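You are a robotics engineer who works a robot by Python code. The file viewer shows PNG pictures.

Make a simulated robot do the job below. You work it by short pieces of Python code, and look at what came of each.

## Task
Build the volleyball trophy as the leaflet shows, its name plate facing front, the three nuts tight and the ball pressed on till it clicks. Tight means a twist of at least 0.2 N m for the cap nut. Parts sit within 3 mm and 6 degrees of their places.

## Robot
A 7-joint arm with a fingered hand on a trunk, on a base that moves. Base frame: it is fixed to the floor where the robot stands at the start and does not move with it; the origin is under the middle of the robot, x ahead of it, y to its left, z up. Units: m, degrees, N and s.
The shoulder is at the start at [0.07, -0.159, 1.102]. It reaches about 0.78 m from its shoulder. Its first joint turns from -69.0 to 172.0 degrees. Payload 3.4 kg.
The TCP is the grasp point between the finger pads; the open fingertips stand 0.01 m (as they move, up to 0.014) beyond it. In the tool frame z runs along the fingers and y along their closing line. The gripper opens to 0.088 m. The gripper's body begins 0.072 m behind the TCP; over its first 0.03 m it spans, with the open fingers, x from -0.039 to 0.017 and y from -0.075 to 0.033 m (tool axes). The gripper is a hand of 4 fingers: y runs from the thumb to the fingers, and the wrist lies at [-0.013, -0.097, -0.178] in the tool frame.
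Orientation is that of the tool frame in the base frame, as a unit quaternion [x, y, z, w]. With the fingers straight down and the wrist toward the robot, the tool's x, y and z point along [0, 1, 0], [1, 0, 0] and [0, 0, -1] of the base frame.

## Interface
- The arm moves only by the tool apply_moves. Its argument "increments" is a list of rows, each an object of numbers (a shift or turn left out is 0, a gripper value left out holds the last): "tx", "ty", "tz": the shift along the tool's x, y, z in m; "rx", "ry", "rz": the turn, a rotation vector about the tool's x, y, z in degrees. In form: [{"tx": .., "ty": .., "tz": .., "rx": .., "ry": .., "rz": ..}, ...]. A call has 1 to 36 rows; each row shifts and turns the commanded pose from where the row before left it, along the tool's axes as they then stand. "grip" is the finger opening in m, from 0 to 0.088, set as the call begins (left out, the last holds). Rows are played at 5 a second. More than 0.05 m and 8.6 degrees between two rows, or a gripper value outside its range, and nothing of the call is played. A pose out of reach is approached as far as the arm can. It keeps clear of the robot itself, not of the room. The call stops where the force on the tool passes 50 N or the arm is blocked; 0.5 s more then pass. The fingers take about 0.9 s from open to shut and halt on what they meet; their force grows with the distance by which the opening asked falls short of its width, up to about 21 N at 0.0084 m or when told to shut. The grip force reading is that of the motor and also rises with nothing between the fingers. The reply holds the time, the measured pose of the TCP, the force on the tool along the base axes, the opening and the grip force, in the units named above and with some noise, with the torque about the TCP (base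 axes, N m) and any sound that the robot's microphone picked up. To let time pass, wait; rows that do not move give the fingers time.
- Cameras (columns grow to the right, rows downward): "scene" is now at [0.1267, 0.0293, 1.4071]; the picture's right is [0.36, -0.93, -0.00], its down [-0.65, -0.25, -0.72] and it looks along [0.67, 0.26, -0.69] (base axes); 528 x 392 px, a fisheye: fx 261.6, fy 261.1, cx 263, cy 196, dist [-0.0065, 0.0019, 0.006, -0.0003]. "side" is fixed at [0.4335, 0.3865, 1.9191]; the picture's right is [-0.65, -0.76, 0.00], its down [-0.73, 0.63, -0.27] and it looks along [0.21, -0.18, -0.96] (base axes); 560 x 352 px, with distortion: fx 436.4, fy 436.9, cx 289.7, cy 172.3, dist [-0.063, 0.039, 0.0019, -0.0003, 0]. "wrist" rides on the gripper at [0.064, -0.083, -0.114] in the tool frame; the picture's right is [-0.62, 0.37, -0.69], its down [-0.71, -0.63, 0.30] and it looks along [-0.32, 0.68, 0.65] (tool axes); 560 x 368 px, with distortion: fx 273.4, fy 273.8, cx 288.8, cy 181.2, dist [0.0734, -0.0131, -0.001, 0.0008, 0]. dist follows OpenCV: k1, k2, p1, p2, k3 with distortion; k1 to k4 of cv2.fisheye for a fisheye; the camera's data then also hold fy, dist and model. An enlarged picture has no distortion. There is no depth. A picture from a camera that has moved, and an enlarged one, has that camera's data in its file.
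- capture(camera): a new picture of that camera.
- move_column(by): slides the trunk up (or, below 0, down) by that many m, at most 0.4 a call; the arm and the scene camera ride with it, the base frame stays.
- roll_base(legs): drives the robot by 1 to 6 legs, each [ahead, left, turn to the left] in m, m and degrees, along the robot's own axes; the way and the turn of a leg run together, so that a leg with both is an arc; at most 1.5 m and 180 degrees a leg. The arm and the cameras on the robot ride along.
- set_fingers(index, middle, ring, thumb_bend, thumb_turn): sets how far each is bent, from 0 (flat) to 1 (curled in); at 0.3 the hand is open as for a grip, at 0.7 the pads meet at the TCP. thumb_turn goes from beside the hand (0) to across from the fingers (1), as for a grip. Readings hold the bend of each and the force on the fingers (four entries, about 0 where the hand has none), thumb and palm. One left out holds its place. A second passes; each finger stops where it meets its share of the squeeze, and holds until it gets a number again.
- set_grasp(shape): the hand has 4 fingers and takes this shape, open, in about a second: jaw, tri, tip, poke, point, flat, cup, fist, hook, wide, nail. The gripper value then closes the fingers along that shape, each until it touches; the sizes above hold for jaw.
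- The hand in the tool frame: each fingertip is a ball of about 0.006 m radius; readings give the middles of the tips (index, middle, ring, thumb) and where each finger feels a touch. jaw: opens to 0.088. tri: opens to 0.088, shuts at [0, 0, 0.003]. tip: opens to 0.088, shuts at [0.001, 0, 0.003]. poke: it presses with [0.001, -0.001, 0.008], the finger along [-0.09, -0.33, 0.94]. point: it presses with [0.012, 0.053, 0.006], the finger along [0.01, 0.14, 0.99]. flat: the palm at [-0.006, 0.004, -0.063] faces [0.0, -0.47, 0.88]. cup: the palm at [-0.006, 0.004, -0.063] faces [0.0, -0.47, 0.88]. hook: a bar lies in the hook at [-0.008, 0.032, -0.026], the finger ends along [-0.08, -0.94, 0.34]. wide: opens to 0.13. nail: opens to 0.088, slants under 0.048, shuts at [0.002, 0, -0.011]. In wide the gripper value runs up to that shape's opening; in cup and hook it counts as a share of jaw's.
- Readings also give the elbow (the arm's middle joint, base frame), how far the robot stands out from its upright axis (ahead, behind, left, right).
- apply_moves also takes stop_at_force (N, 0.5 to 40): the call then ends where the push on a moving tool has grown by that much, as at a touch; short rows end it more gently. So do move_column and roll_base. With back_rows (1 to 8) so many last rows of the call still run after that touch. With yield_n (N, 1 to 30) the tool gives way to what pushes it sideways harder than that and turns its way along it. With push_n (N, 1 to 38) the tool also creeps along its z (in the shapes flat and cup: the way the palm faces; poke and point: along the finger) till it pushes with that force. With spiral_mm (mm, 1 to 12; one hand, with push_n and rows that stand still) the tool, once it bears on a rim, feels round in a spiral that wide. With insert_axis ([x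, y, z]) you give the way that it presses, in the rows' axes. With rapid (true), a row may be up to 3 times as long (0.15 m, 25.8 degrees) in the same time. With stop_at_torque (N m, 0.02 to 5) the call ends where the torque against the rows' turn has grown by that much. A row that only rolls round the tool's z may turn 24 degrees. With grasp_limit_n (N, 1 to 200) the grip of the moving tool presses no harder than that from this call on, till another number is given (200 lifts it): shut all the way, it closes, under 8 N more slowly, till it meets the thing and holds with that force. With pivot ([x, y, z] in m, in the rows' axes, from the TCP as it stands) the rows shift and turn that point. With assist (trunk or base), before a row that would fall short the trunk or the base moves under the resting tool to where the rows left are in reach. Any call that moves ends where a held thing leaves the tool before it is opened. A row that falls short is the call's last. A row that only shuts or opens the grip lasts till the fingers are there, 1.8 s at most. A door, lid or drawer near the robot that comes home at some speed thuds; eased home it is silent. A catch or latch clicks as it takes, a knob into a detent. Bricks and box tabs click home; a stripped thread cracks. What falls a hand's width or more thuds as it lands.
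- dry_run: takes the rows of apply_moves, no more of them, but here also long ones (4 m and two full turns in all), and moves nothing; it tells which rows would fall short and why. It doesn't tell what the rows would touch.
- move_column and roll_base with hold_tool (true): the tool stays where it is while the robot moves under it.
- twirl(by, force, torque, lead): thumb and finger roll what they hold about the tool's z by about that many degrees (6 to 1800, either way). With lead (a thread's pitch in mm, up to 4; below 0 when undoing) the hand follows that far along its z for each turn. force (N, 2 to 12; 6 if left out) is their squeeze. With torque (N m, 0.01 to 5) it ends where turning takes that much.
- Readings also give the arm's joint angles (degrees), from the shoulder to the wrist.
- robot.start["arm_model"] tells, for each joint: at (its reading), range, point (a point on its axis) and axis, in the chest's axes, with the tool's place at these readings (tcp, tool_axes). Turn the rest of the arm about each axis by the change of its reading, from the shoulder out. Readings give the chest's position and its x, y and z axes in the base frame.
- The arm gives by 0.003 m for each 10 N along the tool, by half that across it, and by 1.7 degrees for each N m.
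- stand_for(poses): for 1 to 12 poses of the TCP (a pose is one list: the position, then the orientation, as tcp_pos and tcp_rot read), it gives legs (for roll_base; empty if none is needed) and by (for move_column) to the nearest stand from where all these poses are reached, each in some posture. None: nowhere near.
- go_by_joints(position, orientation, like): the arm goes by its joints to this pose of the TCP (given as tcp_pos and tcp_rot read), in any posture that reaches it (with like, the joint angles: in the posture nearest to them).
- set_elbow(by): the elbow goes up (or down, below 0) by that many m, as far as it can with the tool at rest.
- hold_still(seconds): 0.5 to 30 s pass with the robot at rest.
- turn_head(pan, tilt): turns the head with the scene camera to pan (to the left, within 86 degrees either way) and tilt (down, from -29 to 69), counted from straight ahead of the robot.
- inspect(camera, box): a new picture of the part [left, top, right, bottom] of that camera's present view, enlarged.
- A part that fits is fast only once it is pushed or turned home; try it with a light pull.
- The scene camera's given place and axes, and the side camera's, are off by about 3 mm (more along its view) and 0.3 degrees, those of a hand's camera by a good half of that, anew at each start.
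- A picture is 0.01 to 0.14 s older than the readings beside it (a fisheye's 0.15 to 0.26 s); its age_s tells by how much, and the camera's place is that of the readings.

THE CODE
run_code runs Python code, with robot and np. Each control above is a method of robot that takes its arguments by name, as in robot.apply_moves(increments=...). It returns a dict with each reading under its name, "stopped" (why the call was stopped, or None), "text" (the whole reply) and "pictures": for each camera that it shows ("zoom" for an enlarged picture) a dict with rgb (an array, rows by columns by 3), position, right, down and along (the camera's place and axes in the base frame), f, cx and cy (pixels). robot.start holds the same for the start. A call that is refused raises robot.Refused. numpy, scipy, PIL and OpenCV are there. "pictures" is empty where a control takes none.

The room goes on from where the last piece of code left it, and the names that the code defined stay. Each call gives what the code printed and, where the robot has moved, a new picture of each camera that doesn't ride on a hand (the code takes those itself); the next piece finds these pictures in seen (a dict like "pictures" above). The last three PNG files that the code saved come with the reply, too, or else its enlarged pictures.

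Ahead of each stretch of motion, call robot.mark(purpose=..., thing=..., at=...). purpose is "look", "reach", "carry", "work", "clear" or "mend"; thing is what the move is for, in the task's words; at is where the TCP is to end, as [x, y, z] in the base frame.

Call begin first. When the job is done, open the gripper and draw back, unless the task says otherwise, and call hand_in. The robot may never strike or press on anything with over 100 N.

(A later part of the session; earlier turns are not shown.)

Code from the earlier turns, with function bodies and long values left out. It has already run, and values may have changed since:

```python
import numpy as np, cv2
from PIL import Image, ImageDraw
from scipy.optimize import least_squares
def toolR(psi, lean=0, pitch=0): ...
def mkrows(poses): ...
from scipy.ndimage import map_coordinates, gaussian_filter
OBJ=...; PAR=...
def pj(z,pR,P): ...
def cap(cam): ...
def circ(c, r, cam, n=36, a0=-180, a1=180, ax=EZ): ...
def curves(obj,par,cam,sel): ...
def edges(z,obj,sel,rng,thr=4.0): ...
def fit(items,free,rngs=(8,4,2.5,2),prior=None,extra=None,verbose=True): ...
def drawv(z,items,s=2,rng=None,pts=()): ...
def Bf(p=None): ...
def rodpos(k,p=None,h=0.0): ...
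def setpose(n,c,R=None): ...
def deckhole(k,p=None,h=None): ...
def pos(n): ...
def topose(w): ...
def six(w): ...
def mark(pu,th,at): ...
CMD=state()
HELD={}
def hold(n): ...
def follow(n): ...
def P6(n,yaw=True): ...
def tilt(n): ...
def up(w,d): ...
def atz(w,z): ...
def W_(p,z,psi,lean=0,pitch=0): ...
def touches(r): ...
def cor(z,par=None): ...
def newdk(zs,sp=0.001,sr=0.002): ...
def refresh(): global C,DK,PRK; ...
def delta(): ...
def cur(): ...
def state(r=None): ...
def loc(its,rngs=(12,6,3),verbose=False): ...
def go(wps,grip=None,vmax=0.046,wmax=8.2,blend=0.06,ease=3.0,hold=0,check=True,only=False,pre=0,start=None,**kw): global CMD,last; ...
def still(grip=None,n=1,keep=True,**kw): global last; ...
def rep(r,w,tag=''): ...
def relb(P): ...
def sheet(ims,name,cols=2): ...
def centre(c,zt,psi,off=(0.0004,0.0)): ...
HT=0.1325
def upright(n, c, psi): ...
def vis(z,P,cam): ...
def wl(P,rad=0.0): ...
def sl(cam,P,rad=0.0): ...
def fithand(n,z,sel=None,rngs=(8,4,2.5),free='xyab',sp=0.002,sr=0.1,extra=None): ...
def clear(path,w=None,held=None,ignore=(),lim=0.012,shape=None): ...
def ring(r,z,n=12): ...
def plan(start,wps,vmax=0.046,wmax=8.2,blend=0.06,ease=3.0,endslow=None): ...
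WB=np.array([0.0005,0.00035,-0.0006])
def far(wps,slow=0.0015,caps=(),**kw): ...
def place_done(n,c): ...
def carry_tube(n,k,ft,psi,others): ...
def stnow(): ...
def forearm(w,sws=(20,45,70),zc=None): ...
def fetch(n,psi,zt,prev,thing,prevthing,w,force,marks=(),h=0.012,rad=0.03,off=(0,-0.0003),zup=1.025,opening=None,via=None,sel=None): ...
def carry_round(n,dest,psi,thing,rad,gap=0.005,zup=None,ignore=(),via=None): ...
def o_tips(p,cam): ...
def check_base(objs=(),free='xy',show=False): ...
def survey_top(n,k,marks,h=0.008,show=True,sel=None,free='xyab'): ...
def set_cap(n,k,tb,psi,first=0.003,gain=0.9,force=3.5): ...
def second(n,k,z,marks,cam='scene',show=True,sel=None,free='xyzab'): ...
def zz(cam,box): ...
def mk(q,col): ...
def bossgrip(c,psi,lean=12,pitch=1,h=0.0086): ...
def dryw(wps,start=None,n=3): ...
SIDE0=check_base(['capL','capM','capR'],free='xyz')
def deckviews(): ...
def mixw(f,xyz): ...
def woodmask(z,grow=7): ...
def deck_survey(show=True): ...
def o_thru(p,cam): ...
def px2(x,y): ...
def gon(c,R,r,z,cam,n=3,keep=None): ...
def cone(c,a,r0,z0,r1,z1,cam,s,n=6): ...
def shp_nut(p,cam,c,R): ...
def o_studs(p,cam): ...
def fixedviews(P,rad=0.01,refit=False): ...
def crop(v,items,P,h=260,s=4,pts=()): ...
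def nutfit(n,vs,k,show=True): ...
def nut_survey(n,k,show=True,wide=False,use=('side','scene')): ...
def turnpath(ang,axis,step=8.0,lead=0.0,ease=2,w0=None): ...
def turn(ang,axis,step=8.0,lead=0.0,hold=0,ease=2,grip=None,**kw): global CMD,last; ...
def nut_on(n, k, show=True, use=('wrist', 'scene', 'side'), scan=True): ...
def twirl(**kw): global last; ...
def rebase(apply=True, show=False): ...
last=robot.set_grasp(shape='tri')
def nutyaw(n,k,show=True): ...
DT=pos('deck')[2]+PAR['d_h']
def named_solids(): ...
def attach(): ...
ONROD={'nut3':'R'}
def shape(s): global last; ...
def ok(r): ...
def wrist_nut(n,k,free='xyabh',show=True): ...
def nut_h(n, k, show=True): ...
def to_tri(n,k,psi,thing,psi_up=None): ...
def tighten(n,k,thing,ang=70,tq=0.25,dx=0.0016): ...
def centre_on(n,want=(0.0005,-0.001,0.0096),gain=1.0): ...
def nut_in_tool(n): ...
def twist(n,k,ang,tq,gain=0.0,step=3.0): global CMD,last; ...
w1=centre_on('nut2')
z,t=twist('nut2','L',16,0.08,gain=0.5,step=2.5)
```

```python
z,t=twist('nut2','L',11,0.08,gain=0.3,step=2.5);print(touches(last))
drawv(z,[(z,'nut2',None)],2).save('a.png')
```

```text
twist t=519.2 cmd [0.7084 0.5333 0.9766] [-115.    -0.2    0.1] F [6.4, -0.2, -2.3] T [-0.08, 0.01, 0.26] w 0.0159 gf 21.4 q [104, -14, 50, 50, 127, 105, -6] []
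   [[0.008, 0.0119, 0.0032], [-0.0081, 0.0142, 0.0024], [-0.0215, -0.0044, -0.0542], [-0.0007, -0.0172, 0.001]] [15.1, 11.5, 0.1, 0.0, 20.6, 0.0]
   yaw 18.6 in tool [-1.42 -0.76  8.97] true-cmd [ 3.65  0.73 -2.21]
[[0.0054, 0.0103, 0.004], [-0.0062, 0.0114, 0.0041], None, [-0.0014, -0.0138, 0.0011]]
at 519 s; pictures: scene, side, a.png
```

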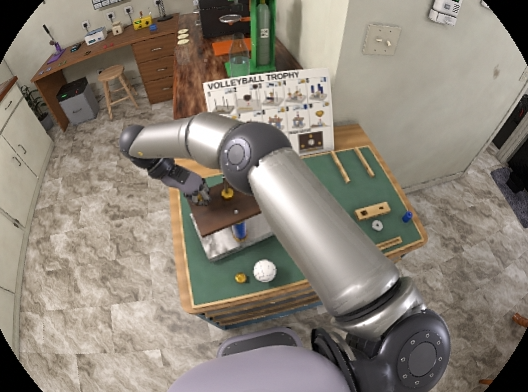

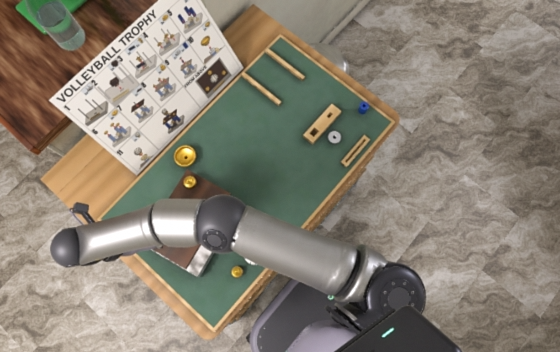

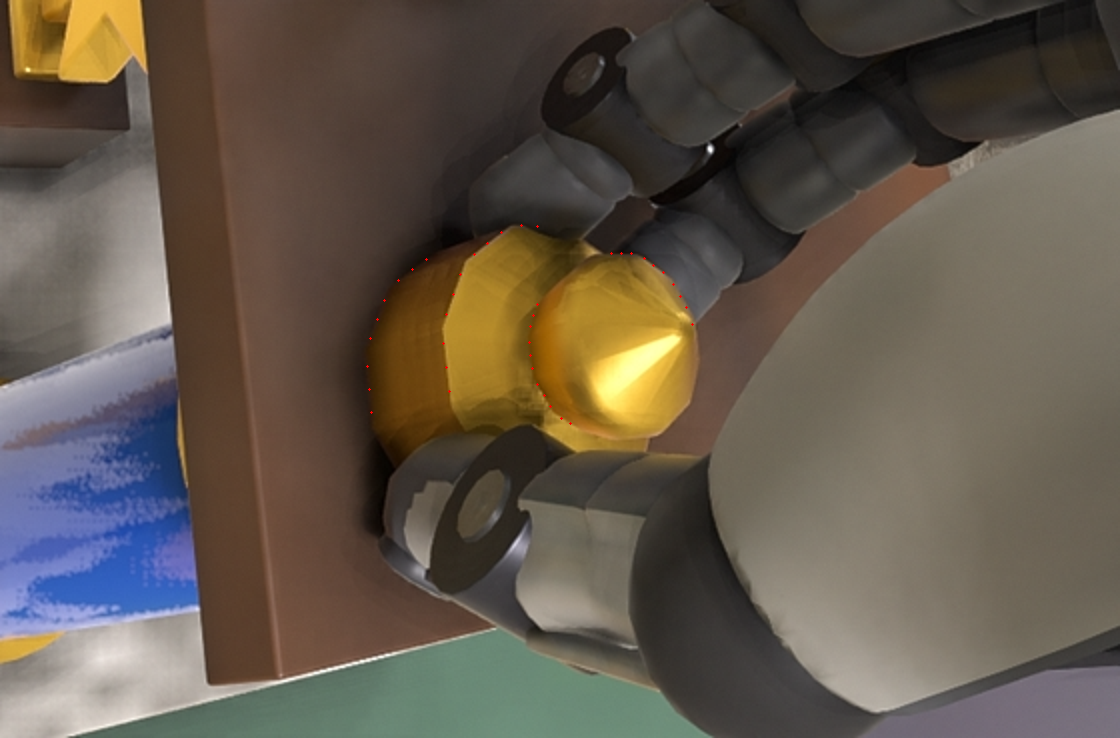

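```python
DONE=['nut3','nut2']
for ps in (-37.4,-7.4,22.6,52.6):
    wg=centre(pos('nut1'),PAR['mz']+0.0103,ps,off=(0,-0.0003));print(ps,end=' ');clear([up(wg,.1),wg],0.038,lim=0.03,shape='tip',ignore=('nut1',));forearm(wg)
    print(dryw([up(C,.09),atz(wg,1.0),wg],n=4)[:200])
for ps in range(30,-181,-15):
    wg=centre(rodpos('B'),DT+0.0098,ps,off=(0,-0.001));print(ps,end=' ');clear([up(wg,.001),wg],0.022,lim=0.02,shape='tri',ignore=('deck','rodB','capR'))
```

```text
-37.4    clearance: ball-ring -8mm@1.0 (1 rows)
   wrist dist 0.334 forearm ['20:deck 109', '45:deck 108', '70:deck 108']
every row is in reach
-7.4    clearance: marble-index 27mm@1.0, ball-ring -2mm@1.0 (1 rows)
   wrist dist 0.297 forearm ['20:ball 119', '45:ball 119', '70:ball 118']
would fall short: row 8 (row 8: joint 4 at its end (1 is at the shoulder); short by 0.005 m and 3.0 degrees; another posture of the arm reaches the last pose; with assist the robot looks for a place f
22.6    clearance: marble-index 26mm@1.0, ball-ring 9mm@1.0 (1 rows)
   wrist dist 0.276 forearm ['20:ball 101', '45:ball 101', '70:ball 101']
would fall short: row 8, 9, 10, 11 (row 8: joint 4 at its end (1 is at the shoulder); short by 0.025 m and 18.0 degrees; another posture of the arm reaches the last pose; with assist the robot looks f
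52.6    clearance: ball-thumb 2mm@1.0 (1 rows)
   wrist dist 0.281 forearm ['20:ball 87', '45:ball 87', '70:ball 87']
would fall short: row 8, 9, 10, 11 (row 8: joint 4 at its end (1 is at the shoulder); short by 0.038 m and 33.0 degrees; another posture of the arm reaches the last pose; with assist the robot looks f
30    clearance: boss-middle -0mm@1.0, deckrod-middle -1mm@0.0 (1 rows)
15    clearance: boss-index 1mm@1.0, deckrod-index 1mm@0.0 (1 rows)
0    clearance: boss-index -0mm@1.0, deckrod-index -1mm@0.0 (1 rows)
-15    clearance: boss-index 3mm@1.0, deckrod-index 7mm@0.0 (1 rows)
-30    clearance: boss-index 9mm@1.0, deckrod-index 15mm@0.0 (1 rows)
-45    clearance: boss-index 17mm@1.0 (1 rows)
-60    clearance: free (1 rows)
-75    clearance: free (1 rows)
-90    clearance: free (1 rows)
-105    clearance: boss-thumb 20mm@1.0, deckrod-thumb 19mm@0.0 (1 rows)
-120    clearance: boss-thumb 14mm@1.0, deckrod-thumb 13mm@0.0 (1 rows)
-135    clearance: boss-thumb 10mm@1.0, deckrod-thumb 5mm@0.0 (1 rows)
-150    clearance: boss-thumb 7mm@1.0, deckrod-thumb -0mm@0.0 (1 rows)
-165    clearance: boss-thumb 7mm@1.0, deckrod-thumb -0mm@0.0 (1 rows)
-180    clearance: boss-thumb 10mm@1.0, deckrod-palm 4mm@1.0 (1 rows)
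at 519 s; pictures: scene, side
```

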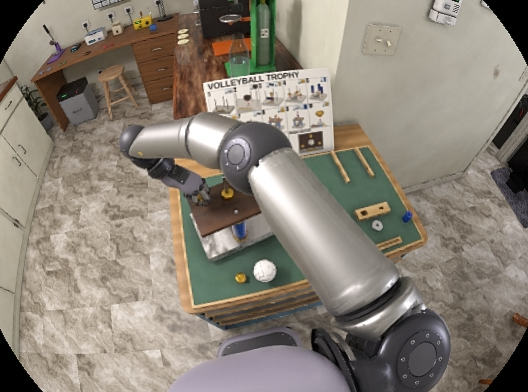

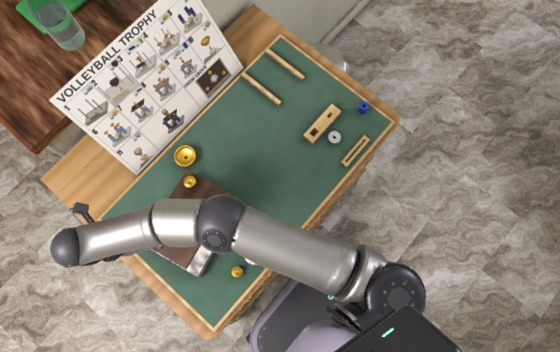

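```python
w0=C+np.r_[WB,0,0,0];wg=centre(pos('nut1'),PAR['mz']+0.0103,22.6,off=(0,-0.0003))
a=atz(w0,1.03);a[4:]=0
v1=six(W_((.60,.60),1.02,-20));v2=six(W_((.545,.555),0.92,22.6))
wp=[a,v1,v2];kw=dict(blend=[0.025,0.07],slow=0,caps=[(atz(w0,0.995),0.015)],ease=2.5)
path=far(wp,only=True,**kw);res=clear(path[3:],0.05,lim=0.04,shape='tri');clear([v2,up(v2,.001)],0.09,lim=0.04,shape='tri')
v3=up(wg,0.022);v3[:3]+=toolR(22.6)@[0.022,0,0]
print(dryw([a,v1,v2,v3,up(wg,.01),wg],n=5)[:400])
p2=plan(v2,[v3,up(wg,.008),wg],blend=[.02,.008]);clear(p2,0.04,lim=0.03,shape='tip')
wt=centre(rodpos('B'),1.0,-45)
print(dryw([a,v1,v2,v3,wg,up(wg,.012),v3,W_((.55,.53),.93,10),W_((.585,.51),1.02,-25),wt],n=3)[:400])
```

```text
22 every row is in reach
   clearance: rodL-thumb 31mm@0.0, nut2-thumb 16mm@0.0, deck-ring 20mm@16.2, boss-index 33mm@0.0, deckrod-index 22mm@0.0 (19 rows)
   clearance: deck-ring 26mm@0.0 (1 rows)
every row is in reach
   clearance: marble-index 25mm@7.0, nut1-middle 0mm@7.0, ball-ring 9mm@7.0, deck-ring 26mm@0.0 (7 rows)
every row is in reach
at 519 s; pictures: scene, side
```

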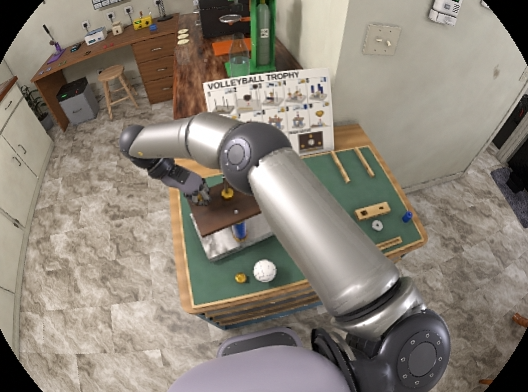

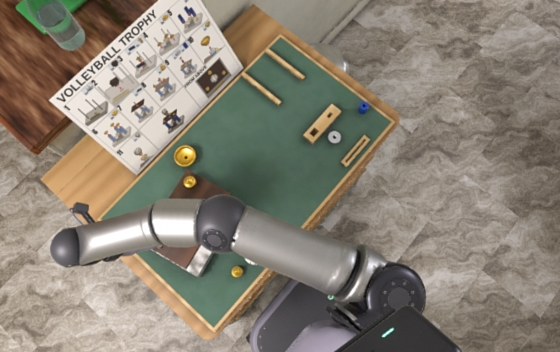

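```python
mark('clear','second cap nut',a);mark('reach','third cap nut',wg)
ok(far(wp,grip=0.046,pre=2,**kw))
shape('tip');print(last['elbow'],stnow())
rebase(True,show=True);attach()
z=wl(pos('nut1')+[0,0,.014],0.04)
Image.fromarray(cap('wrist')['rgb']).resize((1120,736),Image.BICUBIC).save('a.png')
```

```text
24 rows t=526.3 cmd [0.5443 0.5545 0.9206] [22.5  0.  -0. ] F [-0.7, -0.2, 0.6] T [0.02, -0.01, -0.01] w 0.0454 gf 0.0 q [122, -6, 50, 132, 51, 60, -41] []
tip t=527.2 cmd [0.5444 0.5545 0.9206] [22.5  0.  -0. ] F [-0.6, 0.5, -0.1] T [0.01, -0.01, 0.03] w 0.0848 gf 0.1 q [122, -6, 50, 132, 51, 60, -41] []
[0.5635, 0.3568, 1.3267] (0.2367, 0.4144, np.float64(8.975307565153182), 1.1979)
   base moved [ 0.02 -0.16 -0.16] deck moved [ 0.03 -0.06  0.07]
at 527 s; pictures: scene, side, b.png, a.png
```

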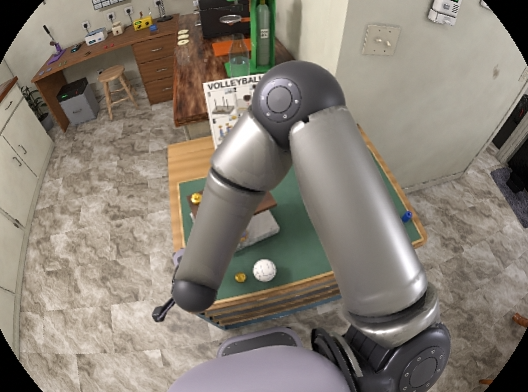

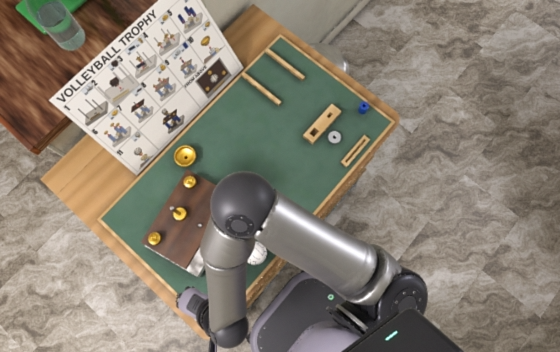

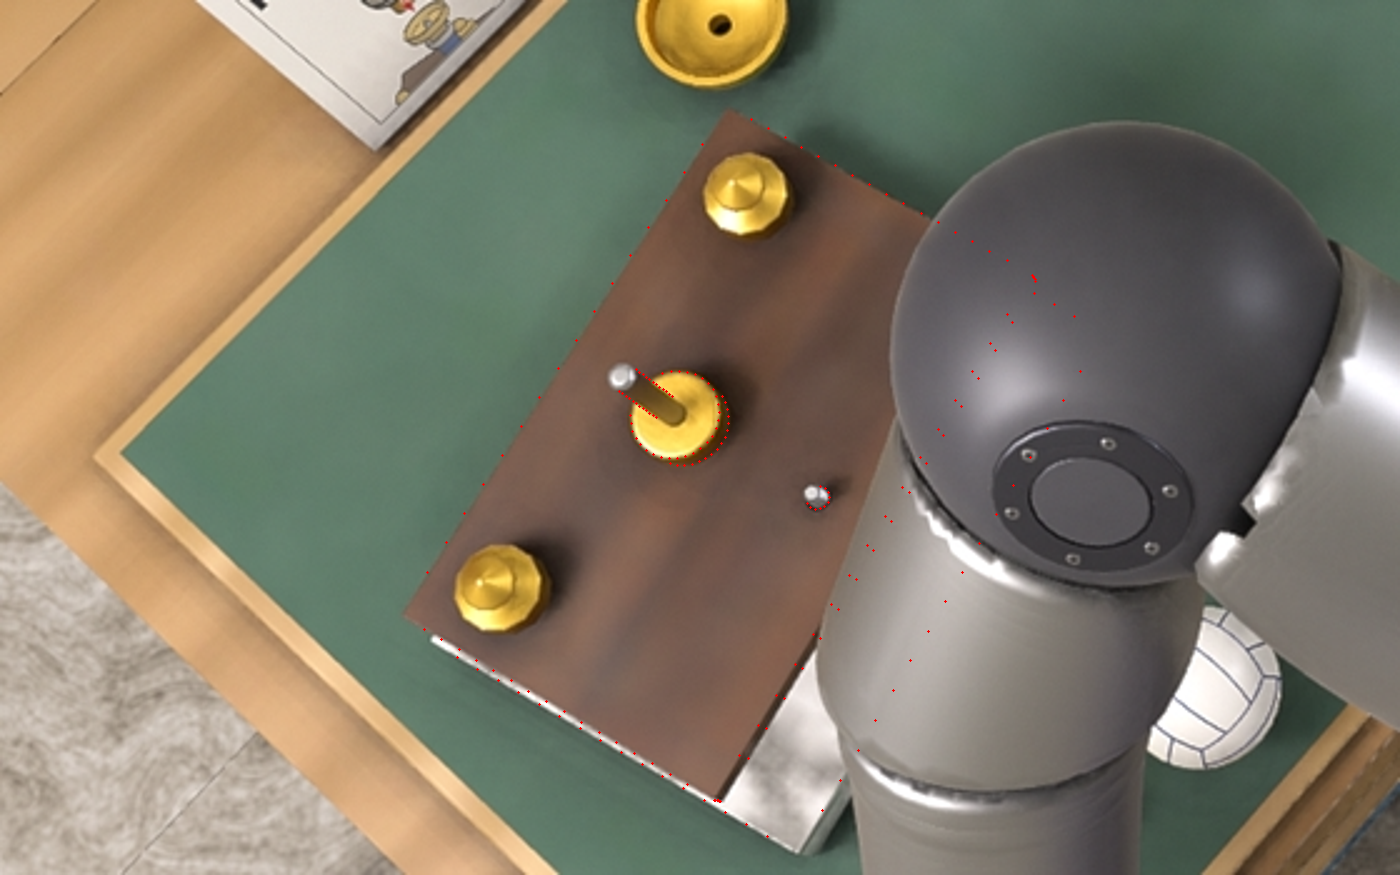

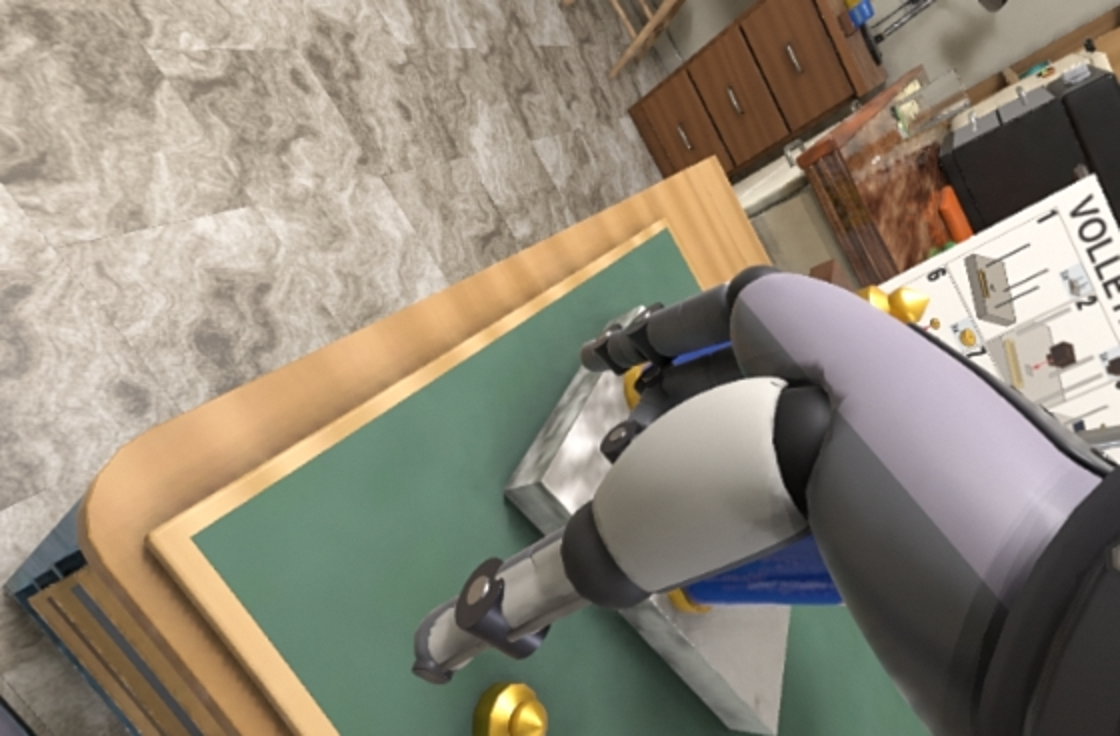

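```python
def sidev(P,rad=0.01):
    v=sl('side',P,rad);v['dk']=SIDE0[0]['dk'];v['piv']=SIDE0[0]['piv'];return v
def o_tipB(p,cam):
    c=rodpos('B',p,HT-0.001)+[p['tx'],p['ty'],0];return dict(c=circ(c,p['rr'],cam,24,60,300))
OBJ['tipB']=o_tipB;PAR.update(tx=0.,ty=0.)
vb=sidev(rodpos('B',h=HT));fit([(vb,'tipB',None)],['tx','ty'],rngs=(3,2));print('B',PAR['tx']*1e3,PAR['ty']*1e3)
ims=[crop(vb,[(vb,'tipB',None)],rodpos('B',h=HT),s=8)]
obs={'B':rodpos('B')[:2]+[PAR['tx'],PAR['ty']]}
for n,k in ONROD.items():
    v=sidev(pos(n));setpose(n,np.r_[rodpos(k)[:2],DT],np.eye(3));sv=dict(PAR);best=[]
    for h in range(0,30,6):
        PAR.update(sv);PAR[n+'h']=np.radians(h);fit([(v,n,['top','bot'])],[n+q for q in 'xyh'],rngs=(3,2),verbose=False)
        o_,m,nn=edges(v,n,['top','bot'],3);pR=cor(v);P,_=curves(n,PAR,pR[0],['top','bot']);best.append((np.mean(np.minimum(np.abs(((pj(v,pR,P)-m)*nn).sum(1)[o_]),1)),[PAR[n+q] for q in 'xyh']))
    PAR[n+'x'],PAR[n+'y'],PAR[n+'h']=min(best)[1];obs[k]=pos(n)[:2].copy();print(n,np.round((pos(n)-rodpos(k))[:2]*1e3,2),tilt(n)[2]%30);ims.append(crop(v,[(v,n,None)],pos(n)+[0,0,.01],s=5))
sheet(ims,'a.png',3)
def f(x):
    p=dict(PAR);p['bx'],p['by'],p['bh']=x;return np.concatenate([rodpos(k,p)[:2]-obs[k] for k in obs])*1e3
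so=least_squares(f,[PAR['bx'],PAR['by'],PAR['bh']],x_scale=1e-3);print((so.x-[PAR['bx'],PAR['by'],PAR['bh']])*[1e3,1e3,57.3],so.fun)
PAR['bx'],PAR['by'],PAR['bh']=map(float,so.x);attach();cB,RB=Bf()
wp=[v3,up(wg,.008),wg];ok(far(wp,grip=0.038,slow=0.002,blend=[.02,.008],ease=2,hold=1))
z=wl(pos('nut1')+[0,0,.014],0.03);loc([(z,'nut1',None)],rngs=(16,8,4))
print(np.round(toolR(wg[3]).T@(state()-wg)[:3]*1e3,2),last['fingertips'],last['finger forces'])
drawv(z,[(z,'nut1',None)],2).save('b.png')
```

```text
side/tipB:24,0.54
tx=-0.0011(0.09) ty=-0.0000(0.09)
B -1.078819896441137 -0.0058675914995716125
nut3 [-0.45 -0.23] 1.43
nut2 [-0.36 -0.25] 18.39
[-0.6285 -0.1631 -0.11  ] [ 0.4173 -0.0703 -0.297  -0.0246 -0.1202  0.0949]
10 rows t=529.4 cmd [0.5574 0.4516 0.8236] [22.6  0.   0. ] F [0.6, 0.0, -0.4] T [-0.07, 0.0, -0.02] w 0.0393 gf 0.0 q [107, 0, 25, 134, 17, 65, -27] []
   true-cmd mm [ 1.13 -0.77 -0.2 ] deg [ 0.    0.01 -0.  ]
[-1.3   0.13 -0.92] [[0.0001, 0.0249, 0.0029], [-0.0085, -0.0037, -0.0394], [-0.0204, -0.0061, -0.0458], [-0.0001, -0.0262, 0.0025]] [0.1, 0.1, 0.1, 0.1, 0.0, 0.1]
at 529 s; pictures: scene, side, a.png, b.png
```

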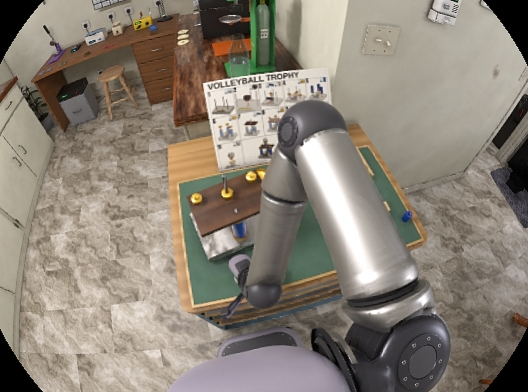

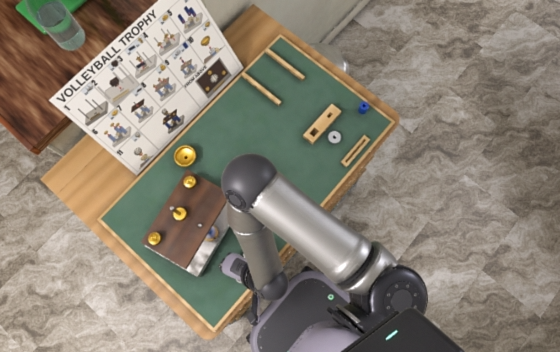

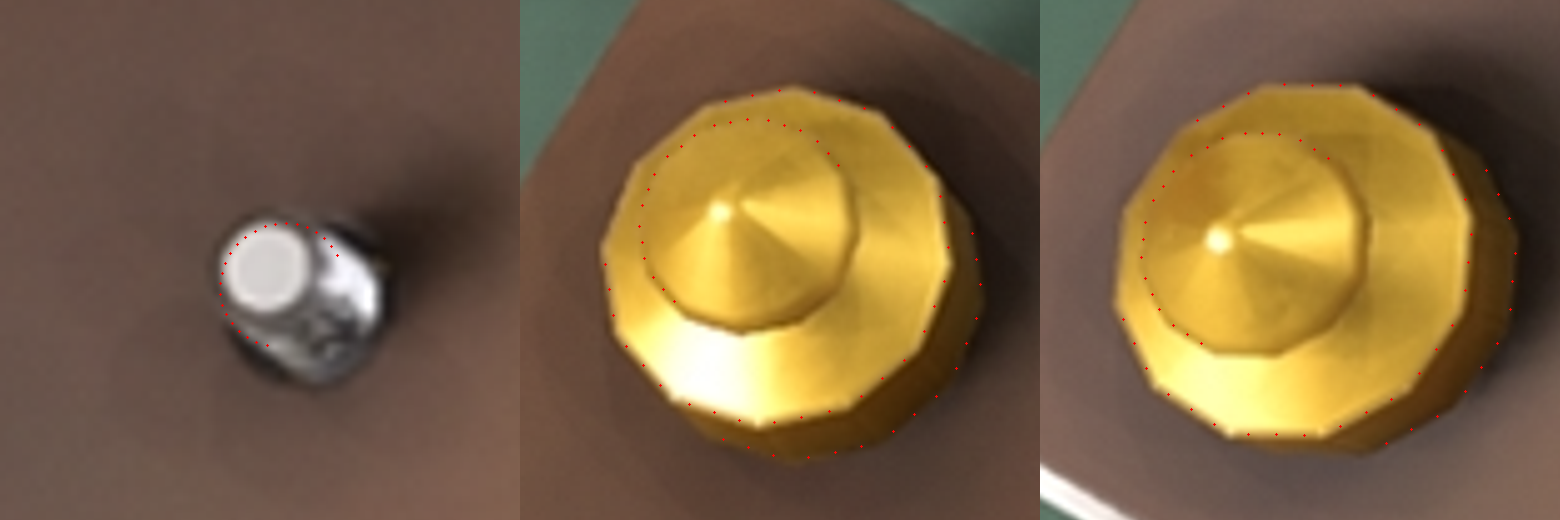

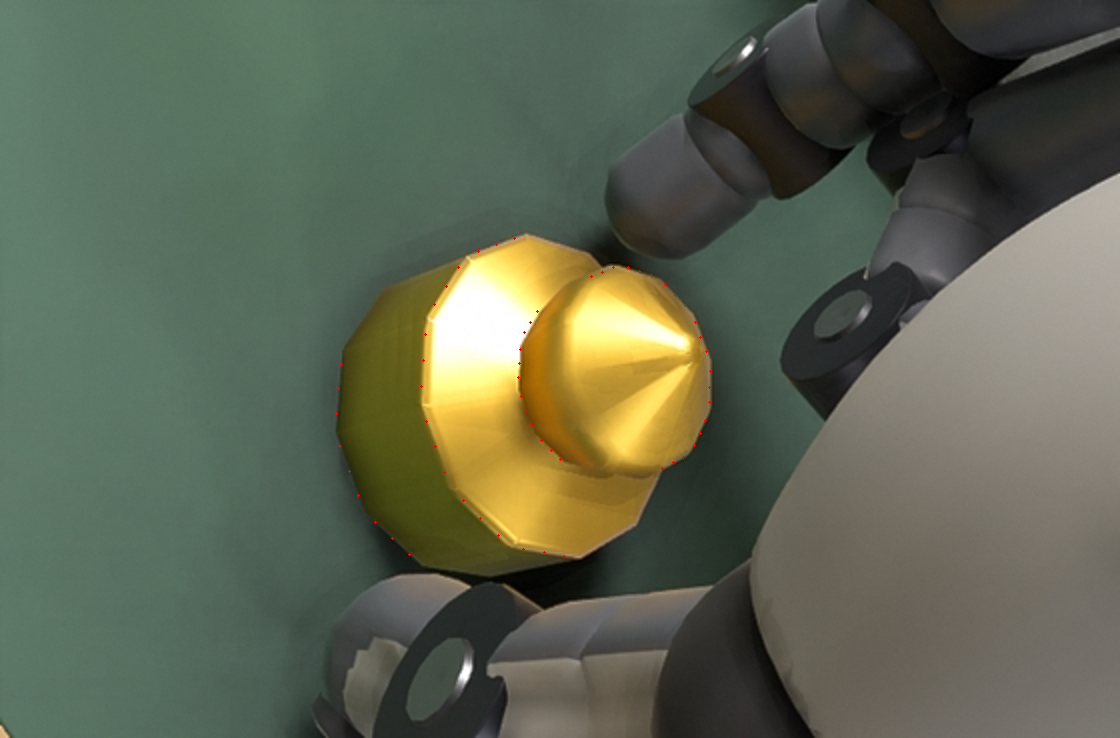

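```python
obs['B']=obs['B']+[0.00071,-0.00003]
so=least_squares(f,[PAR['bx'],PAR['by'],PAR['bh']],x_scale=1e-3);print((so.x-[PAR['bx'],PAR['by'],PAR['bh']])*[1e3,1e3,57.3],so.fun)
PAR['bx'],PAR['by'],PAR['bh']=map(float,so.x);attach();cB,RB=Bf()
print([relb(deckhole(k)-rodpos(k))[:2] for k in 'LRB'])
w1=state();w1[:3]+=toolR(22.6)@[0.0009,0,0];w1[2]+=0.0004
e=delta();r=go([w1],grip=0,grasp_limit_n=7,ease=0,hold=6,check=False)
for i in range(6): PAR[DK+str(i)]=float(e[i])
print(last['fingertips'],touches(last),last['finger forces'])
z=wl(pos('nut1')+[0,0,.014],0.03);fithand('nut1',z,None,rngs=(14,8,4,2.5),free='xyabh');hold('nut1')
drawv(z,[(z,'nut1',None)],2).save('a.png')
tip=rodpos('B',h=HT);wt=upright('nut1',tip,-45);w0=state();print(wt)
u1=up(w0,0.014);u2=up(w0,0.04);u2[:3]+=toolR(22.6)@[0.025,0,0]
wp=[u1,u2,W_((.545,.525),.93,8),W_((.58,.51),1.035,-25),atz(wt,wt[2]+0.04),up(wt,0.004)];kw=dict(blend=[0.008,0.03,0.06,0.06,0.025],ease=4,vmax=0.04,slow=0.0015)
path=far(wp,only=True,**kw);res=clear(path,held=('nut1',ring(.0135,0)+ring(.0135,.012)),lim=0.04)
```

```text
[ 0.236  -0.0084  0.0549] [-0.0402 -0.0921 -0.0038  0.0107  0.0441  0.0813]
[array([ 1.18, -0.44]), array([ 0.32, -0.44]), array([ 0.75, -0.02])]
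7 rows t=531.8 cmd [0.5569 0.4525 0.8236] [22.6  0.   0. ] F [0.2, 0.4, 0.0] T [0.01, -0.02, -0.02] w 0.0232 gf 6.5 q [107, 0, 25, 134, 17, 65, -27] ['mean force: [-0.08, -0.05, -0.17]']
[[-0.0001, 0.0168, 0.003], [-0.0069, -0.0024, -0.0488], [-0.0201, -0.0054, -0.0538], [0.0007, -0.0182, 0.0023]] [[-0.0002, 0.013, 0.003], None, None, [-0.0001, -0.0148, 0.0016]] [6.5, 0.0, 0.1, 0.0, 6.4, 0.0]
   nut1 moved mm [0.13 0.01 0.  ] tilt [ 0.44 -0.74 22.92] in tool mm [ 0.23 -0.19 11.22] pts 45 res 0.38
[  0.6711   0.4426   0.9877 -45.      -0.103    0.8561]
17 every row is in reach
   clearance: marble-index 29mm@0.0, rodB-held 11mm@17.0, capR-held 26mm@17.0, tube2-held 36mm@17.0, ball-ring 10mm@0.0, deck-held 15mm@17.0, boss-held 23mm@17.0, deckrod-index 24mm@17.0 (17 rows)
at 532 s; pictures: scene, side, a.png
```

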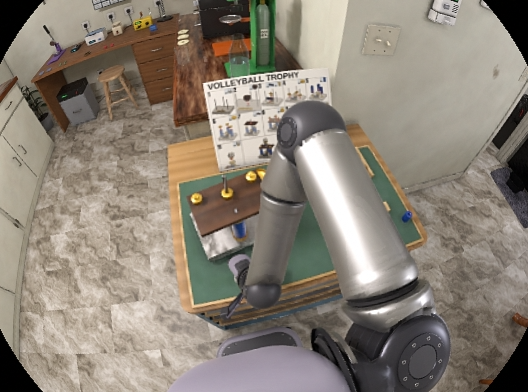

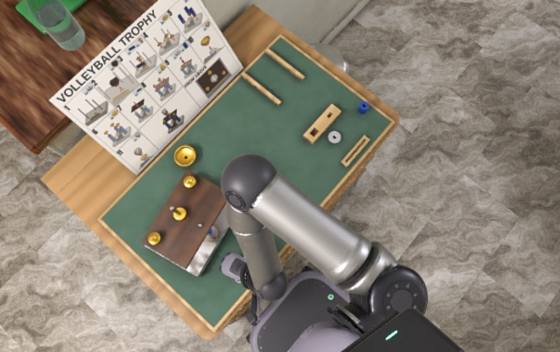

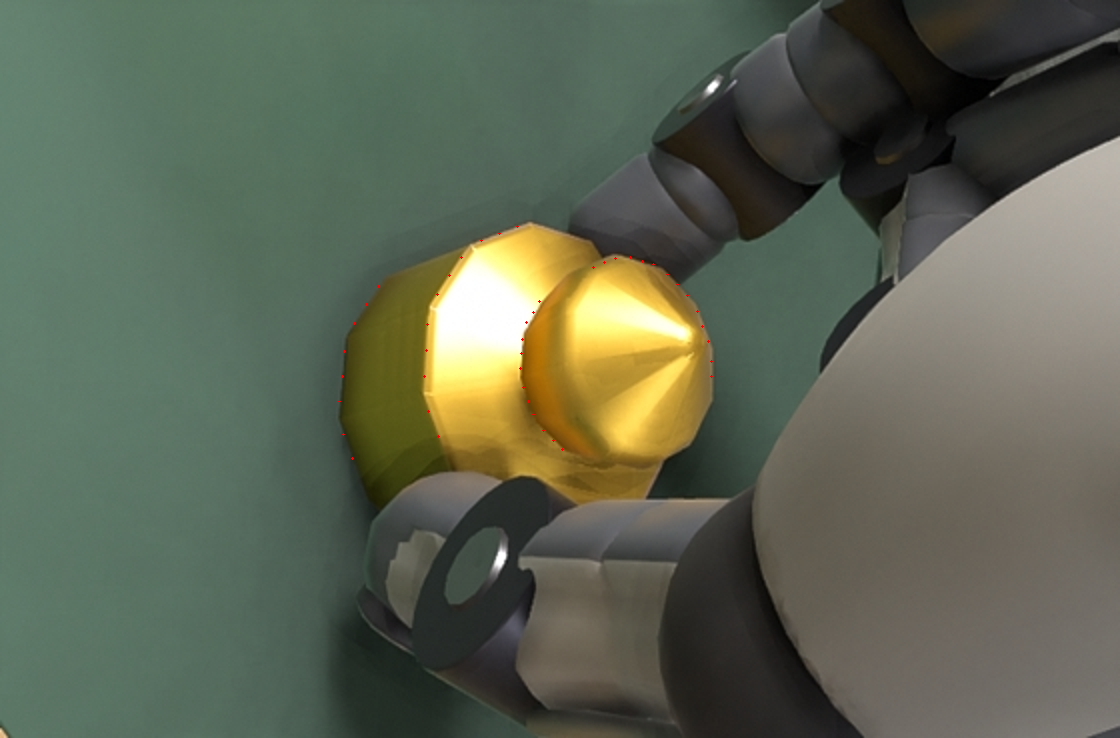

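```python
mark('carry','third cap nut',wt);ok(far(wp,hold=2,**kw))
print(last['fingertips'],touches(last),last['finger forces'])
vs=nut_survey('nut1','B',wide=True)
zb=wl([pos('deck'),pos('nut1')],0.1);drawv(zb,[(zb,'deck',None),(zb,'base',['top']),(zb,'nut2',None),(zb,'nut3',None)],2.5).save('b.png')
```

```text
19 rows t=535.6 cmd [0.6706 0.4423 0.9926] [-45.   -0.1   0.9] F [0.0, 0.1, -0.2] T [-0.02, -0.03, 0.01] w 0.0244 gf 3.1 q [126, 13, 49, 116, 90, 79, -34] ['mean force: [0.33, -0.14, -0.38]']
[[-0.0001, 0.0168, 0.003], [-0.0075, -0.003, -0.0458], [-0.0212, -0.005, -0.0517], [0.0002, -0.0185, 0.0022]] [[0.0005, 0.0133, 0.003], None, None, [-0.0001, -0.0134, 0.0011]] [2.9, 0.1, 0.1, 0.0, 2.9, 0.1]
   true-cmd mm [ 1.16  0.21 -0.58] deg [ 0.01 -0.05 -0.02]
   nut1 moved mm [0.34 0.19 0.  ] tilt [  0.49   0.35 -42.71] in tool mm [ 0.6  -0.09 11.22] pts 46 res 0.41
   true-cmd [ 1.26  0.07 -0.79] in tool [ 0.51  0.35 11.5 ] tilt [  0.2   -0.35 -41.54]
   nut - rod tip [ 1.1  -0.92  3.83] above deck 14.96 [49, 20, 0]
at 536 s; pictures: scene, side, a.png, b.png
```

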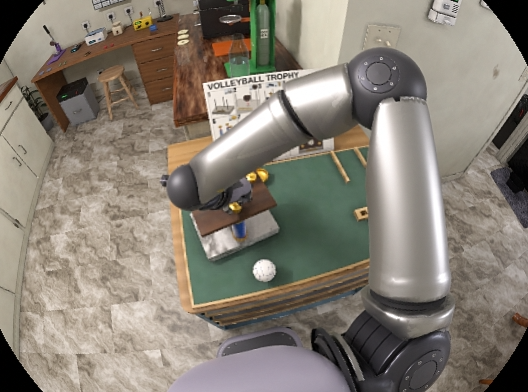

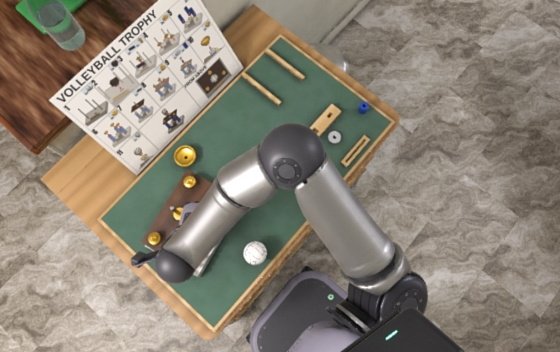

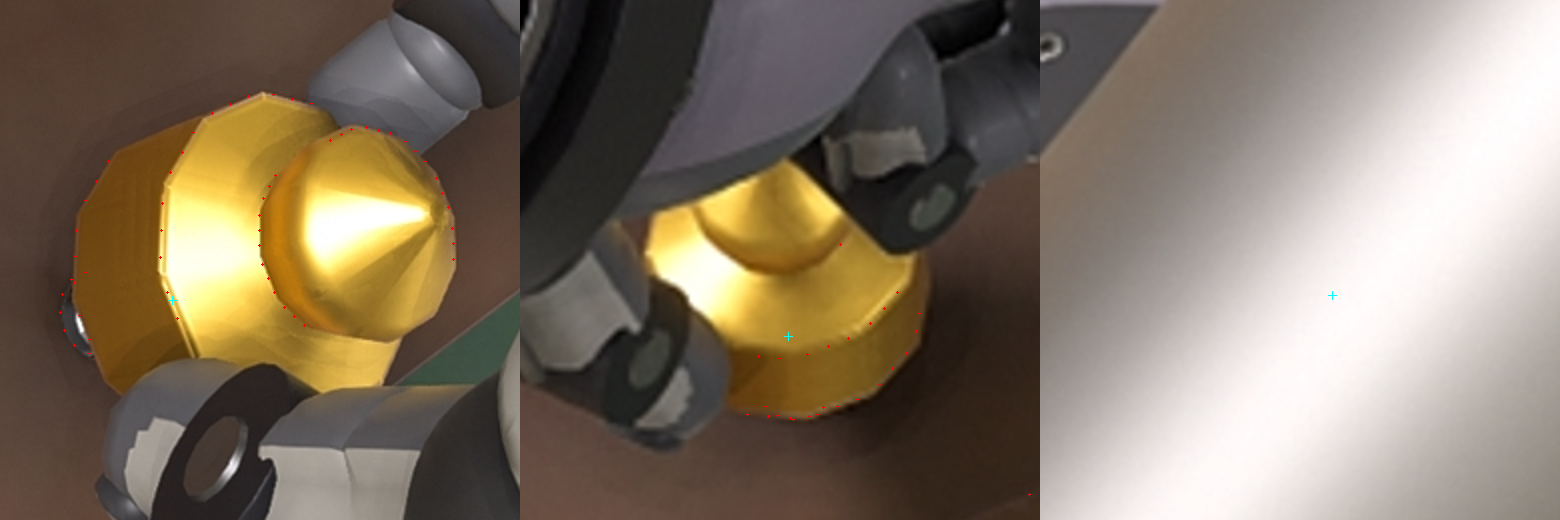

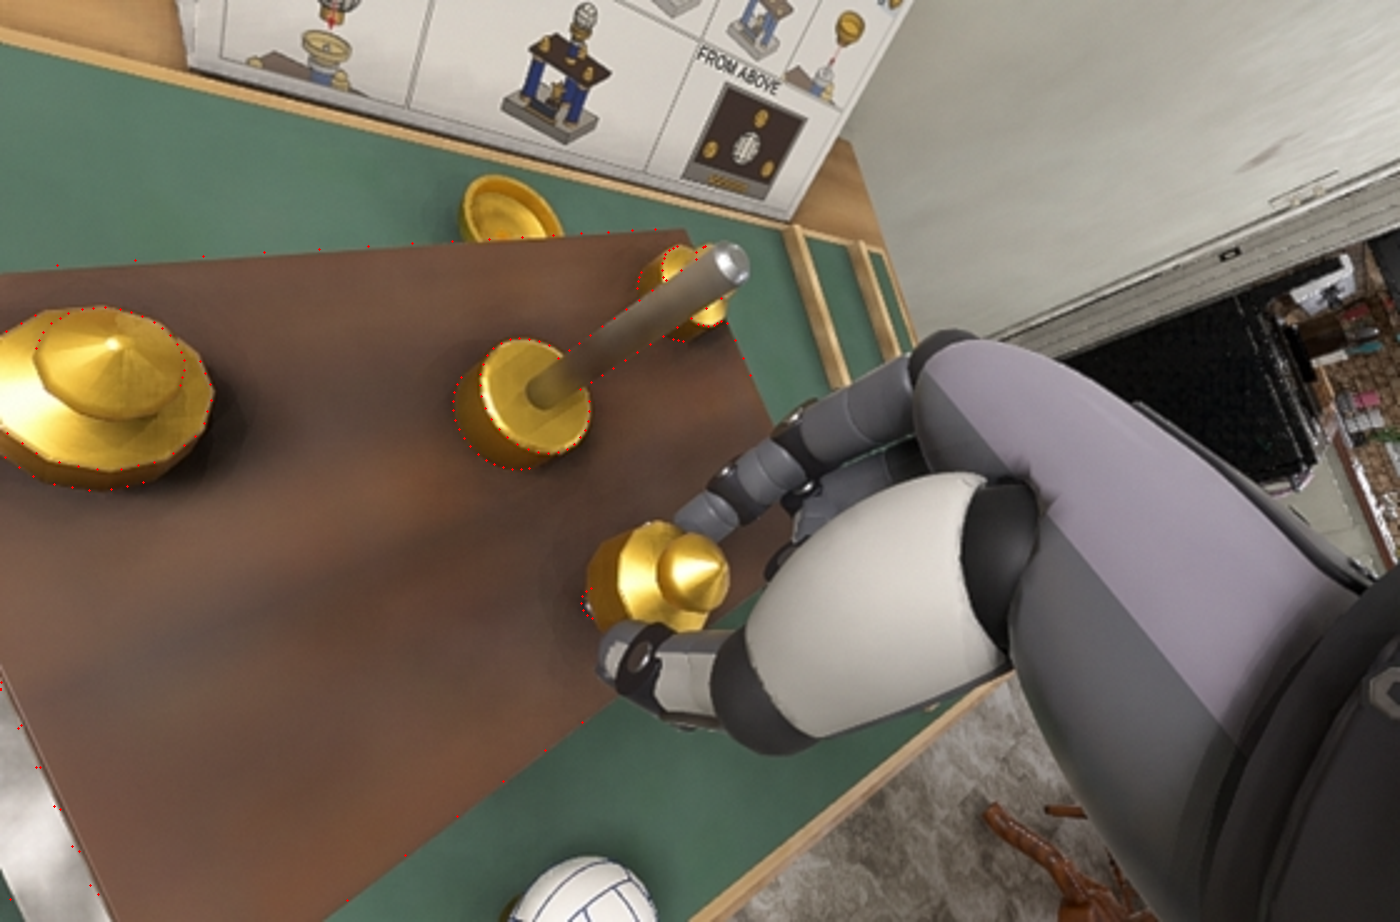

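```python
z,s1,t1=vs;sv=dict(PAR);cam=cor(z)[0];d=(cam-pos('nut1'));d/=np.linalg.norm(d);c0=pos('nut1').copy()
s1n=dict(s1);s1n['hand']=False
m=np.zeros(s1['rgb'].shape[:2],np.uint8);im=cv2.GaussianBlur(s1['rgb'],(0,0),1).astype(int);s1n['mask']=cv2.erode(cv2.dilate(((im[...,0]-im[...,2]>55)).astype(np.uint8),np.ones((7,7),np.uint8)),np.ones((3,3),np.uint8))>0
for k in (0,0.001,0.002,0.003):
    PAR.update(sv);setpose('nut1',c0+d*k);fithand('nut1',[z,s1n],None,rngs=(3,2),free='xyzabh');
    o_,m,nn=edges(s1n,'nut1',None,3);pR=cor(s1n);P,_=curves('nut1',PAR,pR[0],None);print('    ',k,relb(pos('nut1')-tip),o_.sum(),np.mean(np.abs(((pj(s1n,pR,P)-m)*nn).sum(1)[o_])))
sheet([crop(v,[(v,'nut1',None),(v,'deck',None),(v,'studs',None)],pos('nut1')+[0,0,.008],h=390,s=sc) for v,sc in ((z,3),(s1n,6))],'a.png')
```

```text
nut1 moved mm [ 0.05 -0.36 -0.07] tilt [ -0.62  -0.16 -42.06] in tool mm [ 0.29  0.64 11.57] pts 49 res 0.75
     0 [ 1.01 -1.28  3.76] 41 0.6655284928035309
   nut1 moved mm [ 0.01 -0.62 -0.79] tilt [  0.22   0.03 -42.07] in tool mm [ 0.46  0.3  11.51] pts 46 res 0.54
     0.001 [ 1.03 -0.89  3.82] 40 0.961494793426429
   nut1 moved mm [-0.36 -0.17 -0.36] tilt [  0.33   0.88 -42.71] in tool mm [ 0.89 -0.8  10.31] pts 46 res 0.37
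     0.002 [0.98 0.27 5.03] 29 1.565665682018427
   nut1 moved mm [-0.47 -0.56 -0.97] tilt [  0.53   1.51 -42.9 ] in tool mm [ 0.92 -1.1  10.15] pts 46 res 0.37
     0.003 [0.88 0.55 5.2 ] 26 1.1641898687405503
at 536 s; pictures: a.png
```

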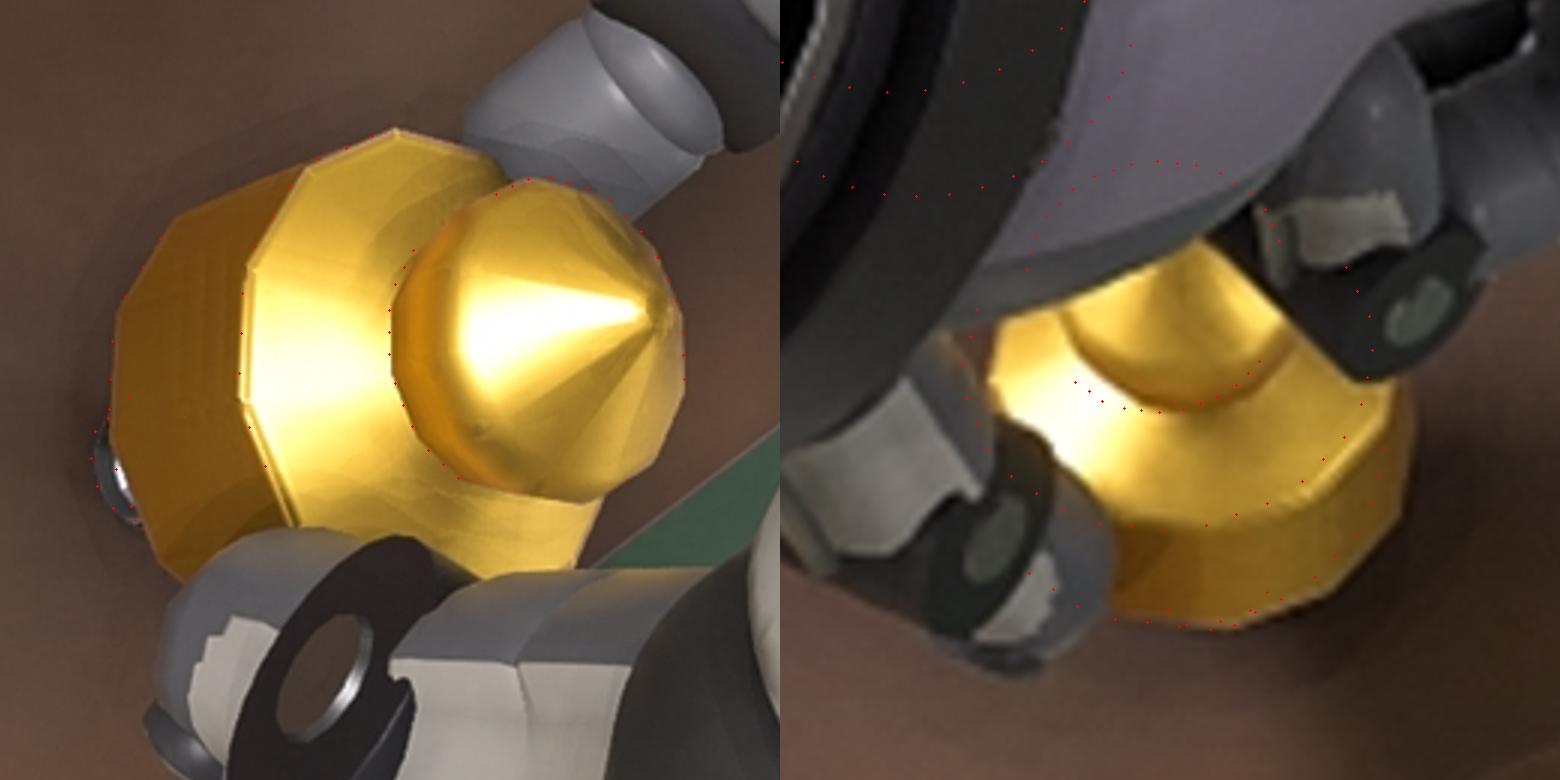

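```python
PAR.update(sv)
def armmask(z):
    im=cv2.GaussianBlur(z['rgb'],(0,0),1.0).astype(int);g=((im.max(2)-im.min(2))<22)|((im[...,2]>=im[...,1])&(im[...,2]>=im[...,0]))
    g=cv2.morphologyEx(g.astype(np.uint8),cv2.MORPH_OPEN,np.ones((5,5),np.uint8));z['mask']=cv2.dilate(g,np.ones((9,9),np.uint8))==0;return z
s=sl('scene',cB+[0,0,.1],0.13);sa=[sl('scene',q,0.01) for q in (pos('nut1'),pos('nut3'),pos('deck')+RB@[-.05,-.08,0],pos('deck')+RB@[-.05,.08,0])]
prs=newdk([s]+sa,0.0008,0.0006);sw=armmask(dict(s));
for q in sa: armmask(q);q['hand']=False
sw['hand']=False
zl=wl(pos('nut2'),0.03);zr=wl([pos('deck'),pos('nut3')],0.03)
its=[(sw,'deck',['top','bot','v']),(s,'base',['top']),(sa[1],'nut3',None),(sa[2],'deck',['top','bot','v']),(sa[3],'deck',['top','bot','v']),(zb,'deck',['top']),(zl,'nut2',None),(zr,'deck',['boss','rod']),(zr,'nut3',None),(z,'deck',['holeB','top'])]
fit(its,list(prs)+list(PRK)+['deckx','decky','deckh'],rngs=(4,2.5),prior={**prs,**PRK,'deckx':(PAR['deckx'],.0003),'decky':(PAR['decky'],.0003),'deckh':(PAR['deckh'],.003)})
print([relb(deckhole(k)-rodpos(k))[:2] for k in 'LRB'])
follow('nut1');its2=its+[(z,'nut1',None),(sa[0],'nut1',None)]
fit(its2,P6('nut1')+list(prs)+list(PRK),rngs=(5,3,2),prior={**prs,**PRK});hold('nut1');print(relb(pos('nut1')-tip),HELD['nut1'][0]*1e3,tilt('nut1'))
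sheet([crop(v,[(v,'nut1',None),(v,'deck',None)],pos('nut1')+[0,0,.008],h=390,s=sc) for v,sc in ((z,3),(sa[0],6))]+[drawv(sw,its,1.48),drawv(zl,its,1.4)],'a.png')
```

```text
scene/deck:28,0.14 scene/base:35,0.06 scene/nut3:26,0.13 scene/deck:24,0.15 scene/deck:10,0.20 wrist/deck:31,0.35 wrist/nut2:49,0.33 wrist/deck:66,0.41 wrist/nut3:25,0.41 wrist/deck:5,0.10
e161_0=0.0004(0.12) e161_1=0.0002(0.04) e161_2=-0.0001(0.19) e161_3=0.0000(0.27) e161_4=-0.0001(0.29) e161_5=-0.0000(0.28) e159_0=0.0012(0.03) e159_1=0.0002(0.03) e159_2=-0.0008(0.07) e159_3=0.0006(0.48) e159_4=-0.0016(0.47) e159_5=-0.0015(0.32) deckx=0.7183(0.03) decky=0.4607(0.04) deckh=0.3556(0.66)
[array([ 1.13, -0.41]), array([ 0.1 , -0.41]), array([0.62, 0.09])]
scene/deck:28,0.17 scene/base:35,0.07 scene/nut3:26,0.11 scene/deck:24,0.15 scene/deck:10,0.20 wrist/deck:31,0.36 wrist/nut2:48,0.37 wrist/deck:66,0.42 wrist/nut3:24,0.39 wrist/deck:5,0.36 wrist/nut1:46,0.45 scene/nut1:20,0.43
nut1x=0.6723(0.10) nut1y=0.4427(0.11) nut1z=0.1681(0.11) nut1a=0.0080(4.55) nut1b=-0.0082(5.67) nut1h=-0.7263(14.35) e161_0=0.0004(0.12) e161_1=0.0002(0.04) e161_2=-0.0001(0.18) e161_3=-0.0001(0.27) e161_4=-0.0002(0.28) e161_5=-0.0001(0.27) e159_0=0.0012(0.03) e159_1=0.0002(0.03) e159_2=-0.0008(0.06) e159_3=0.0007(0.46) e159_4=-0.0015(0.47) e159_5=-0.0015(0.28)
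[ 1.12 -0.74  3.79] [ 0.543   0.3567 11.5629] [  0.46  -0.47 -41.61]
at 536 s; pictures: a.png
```

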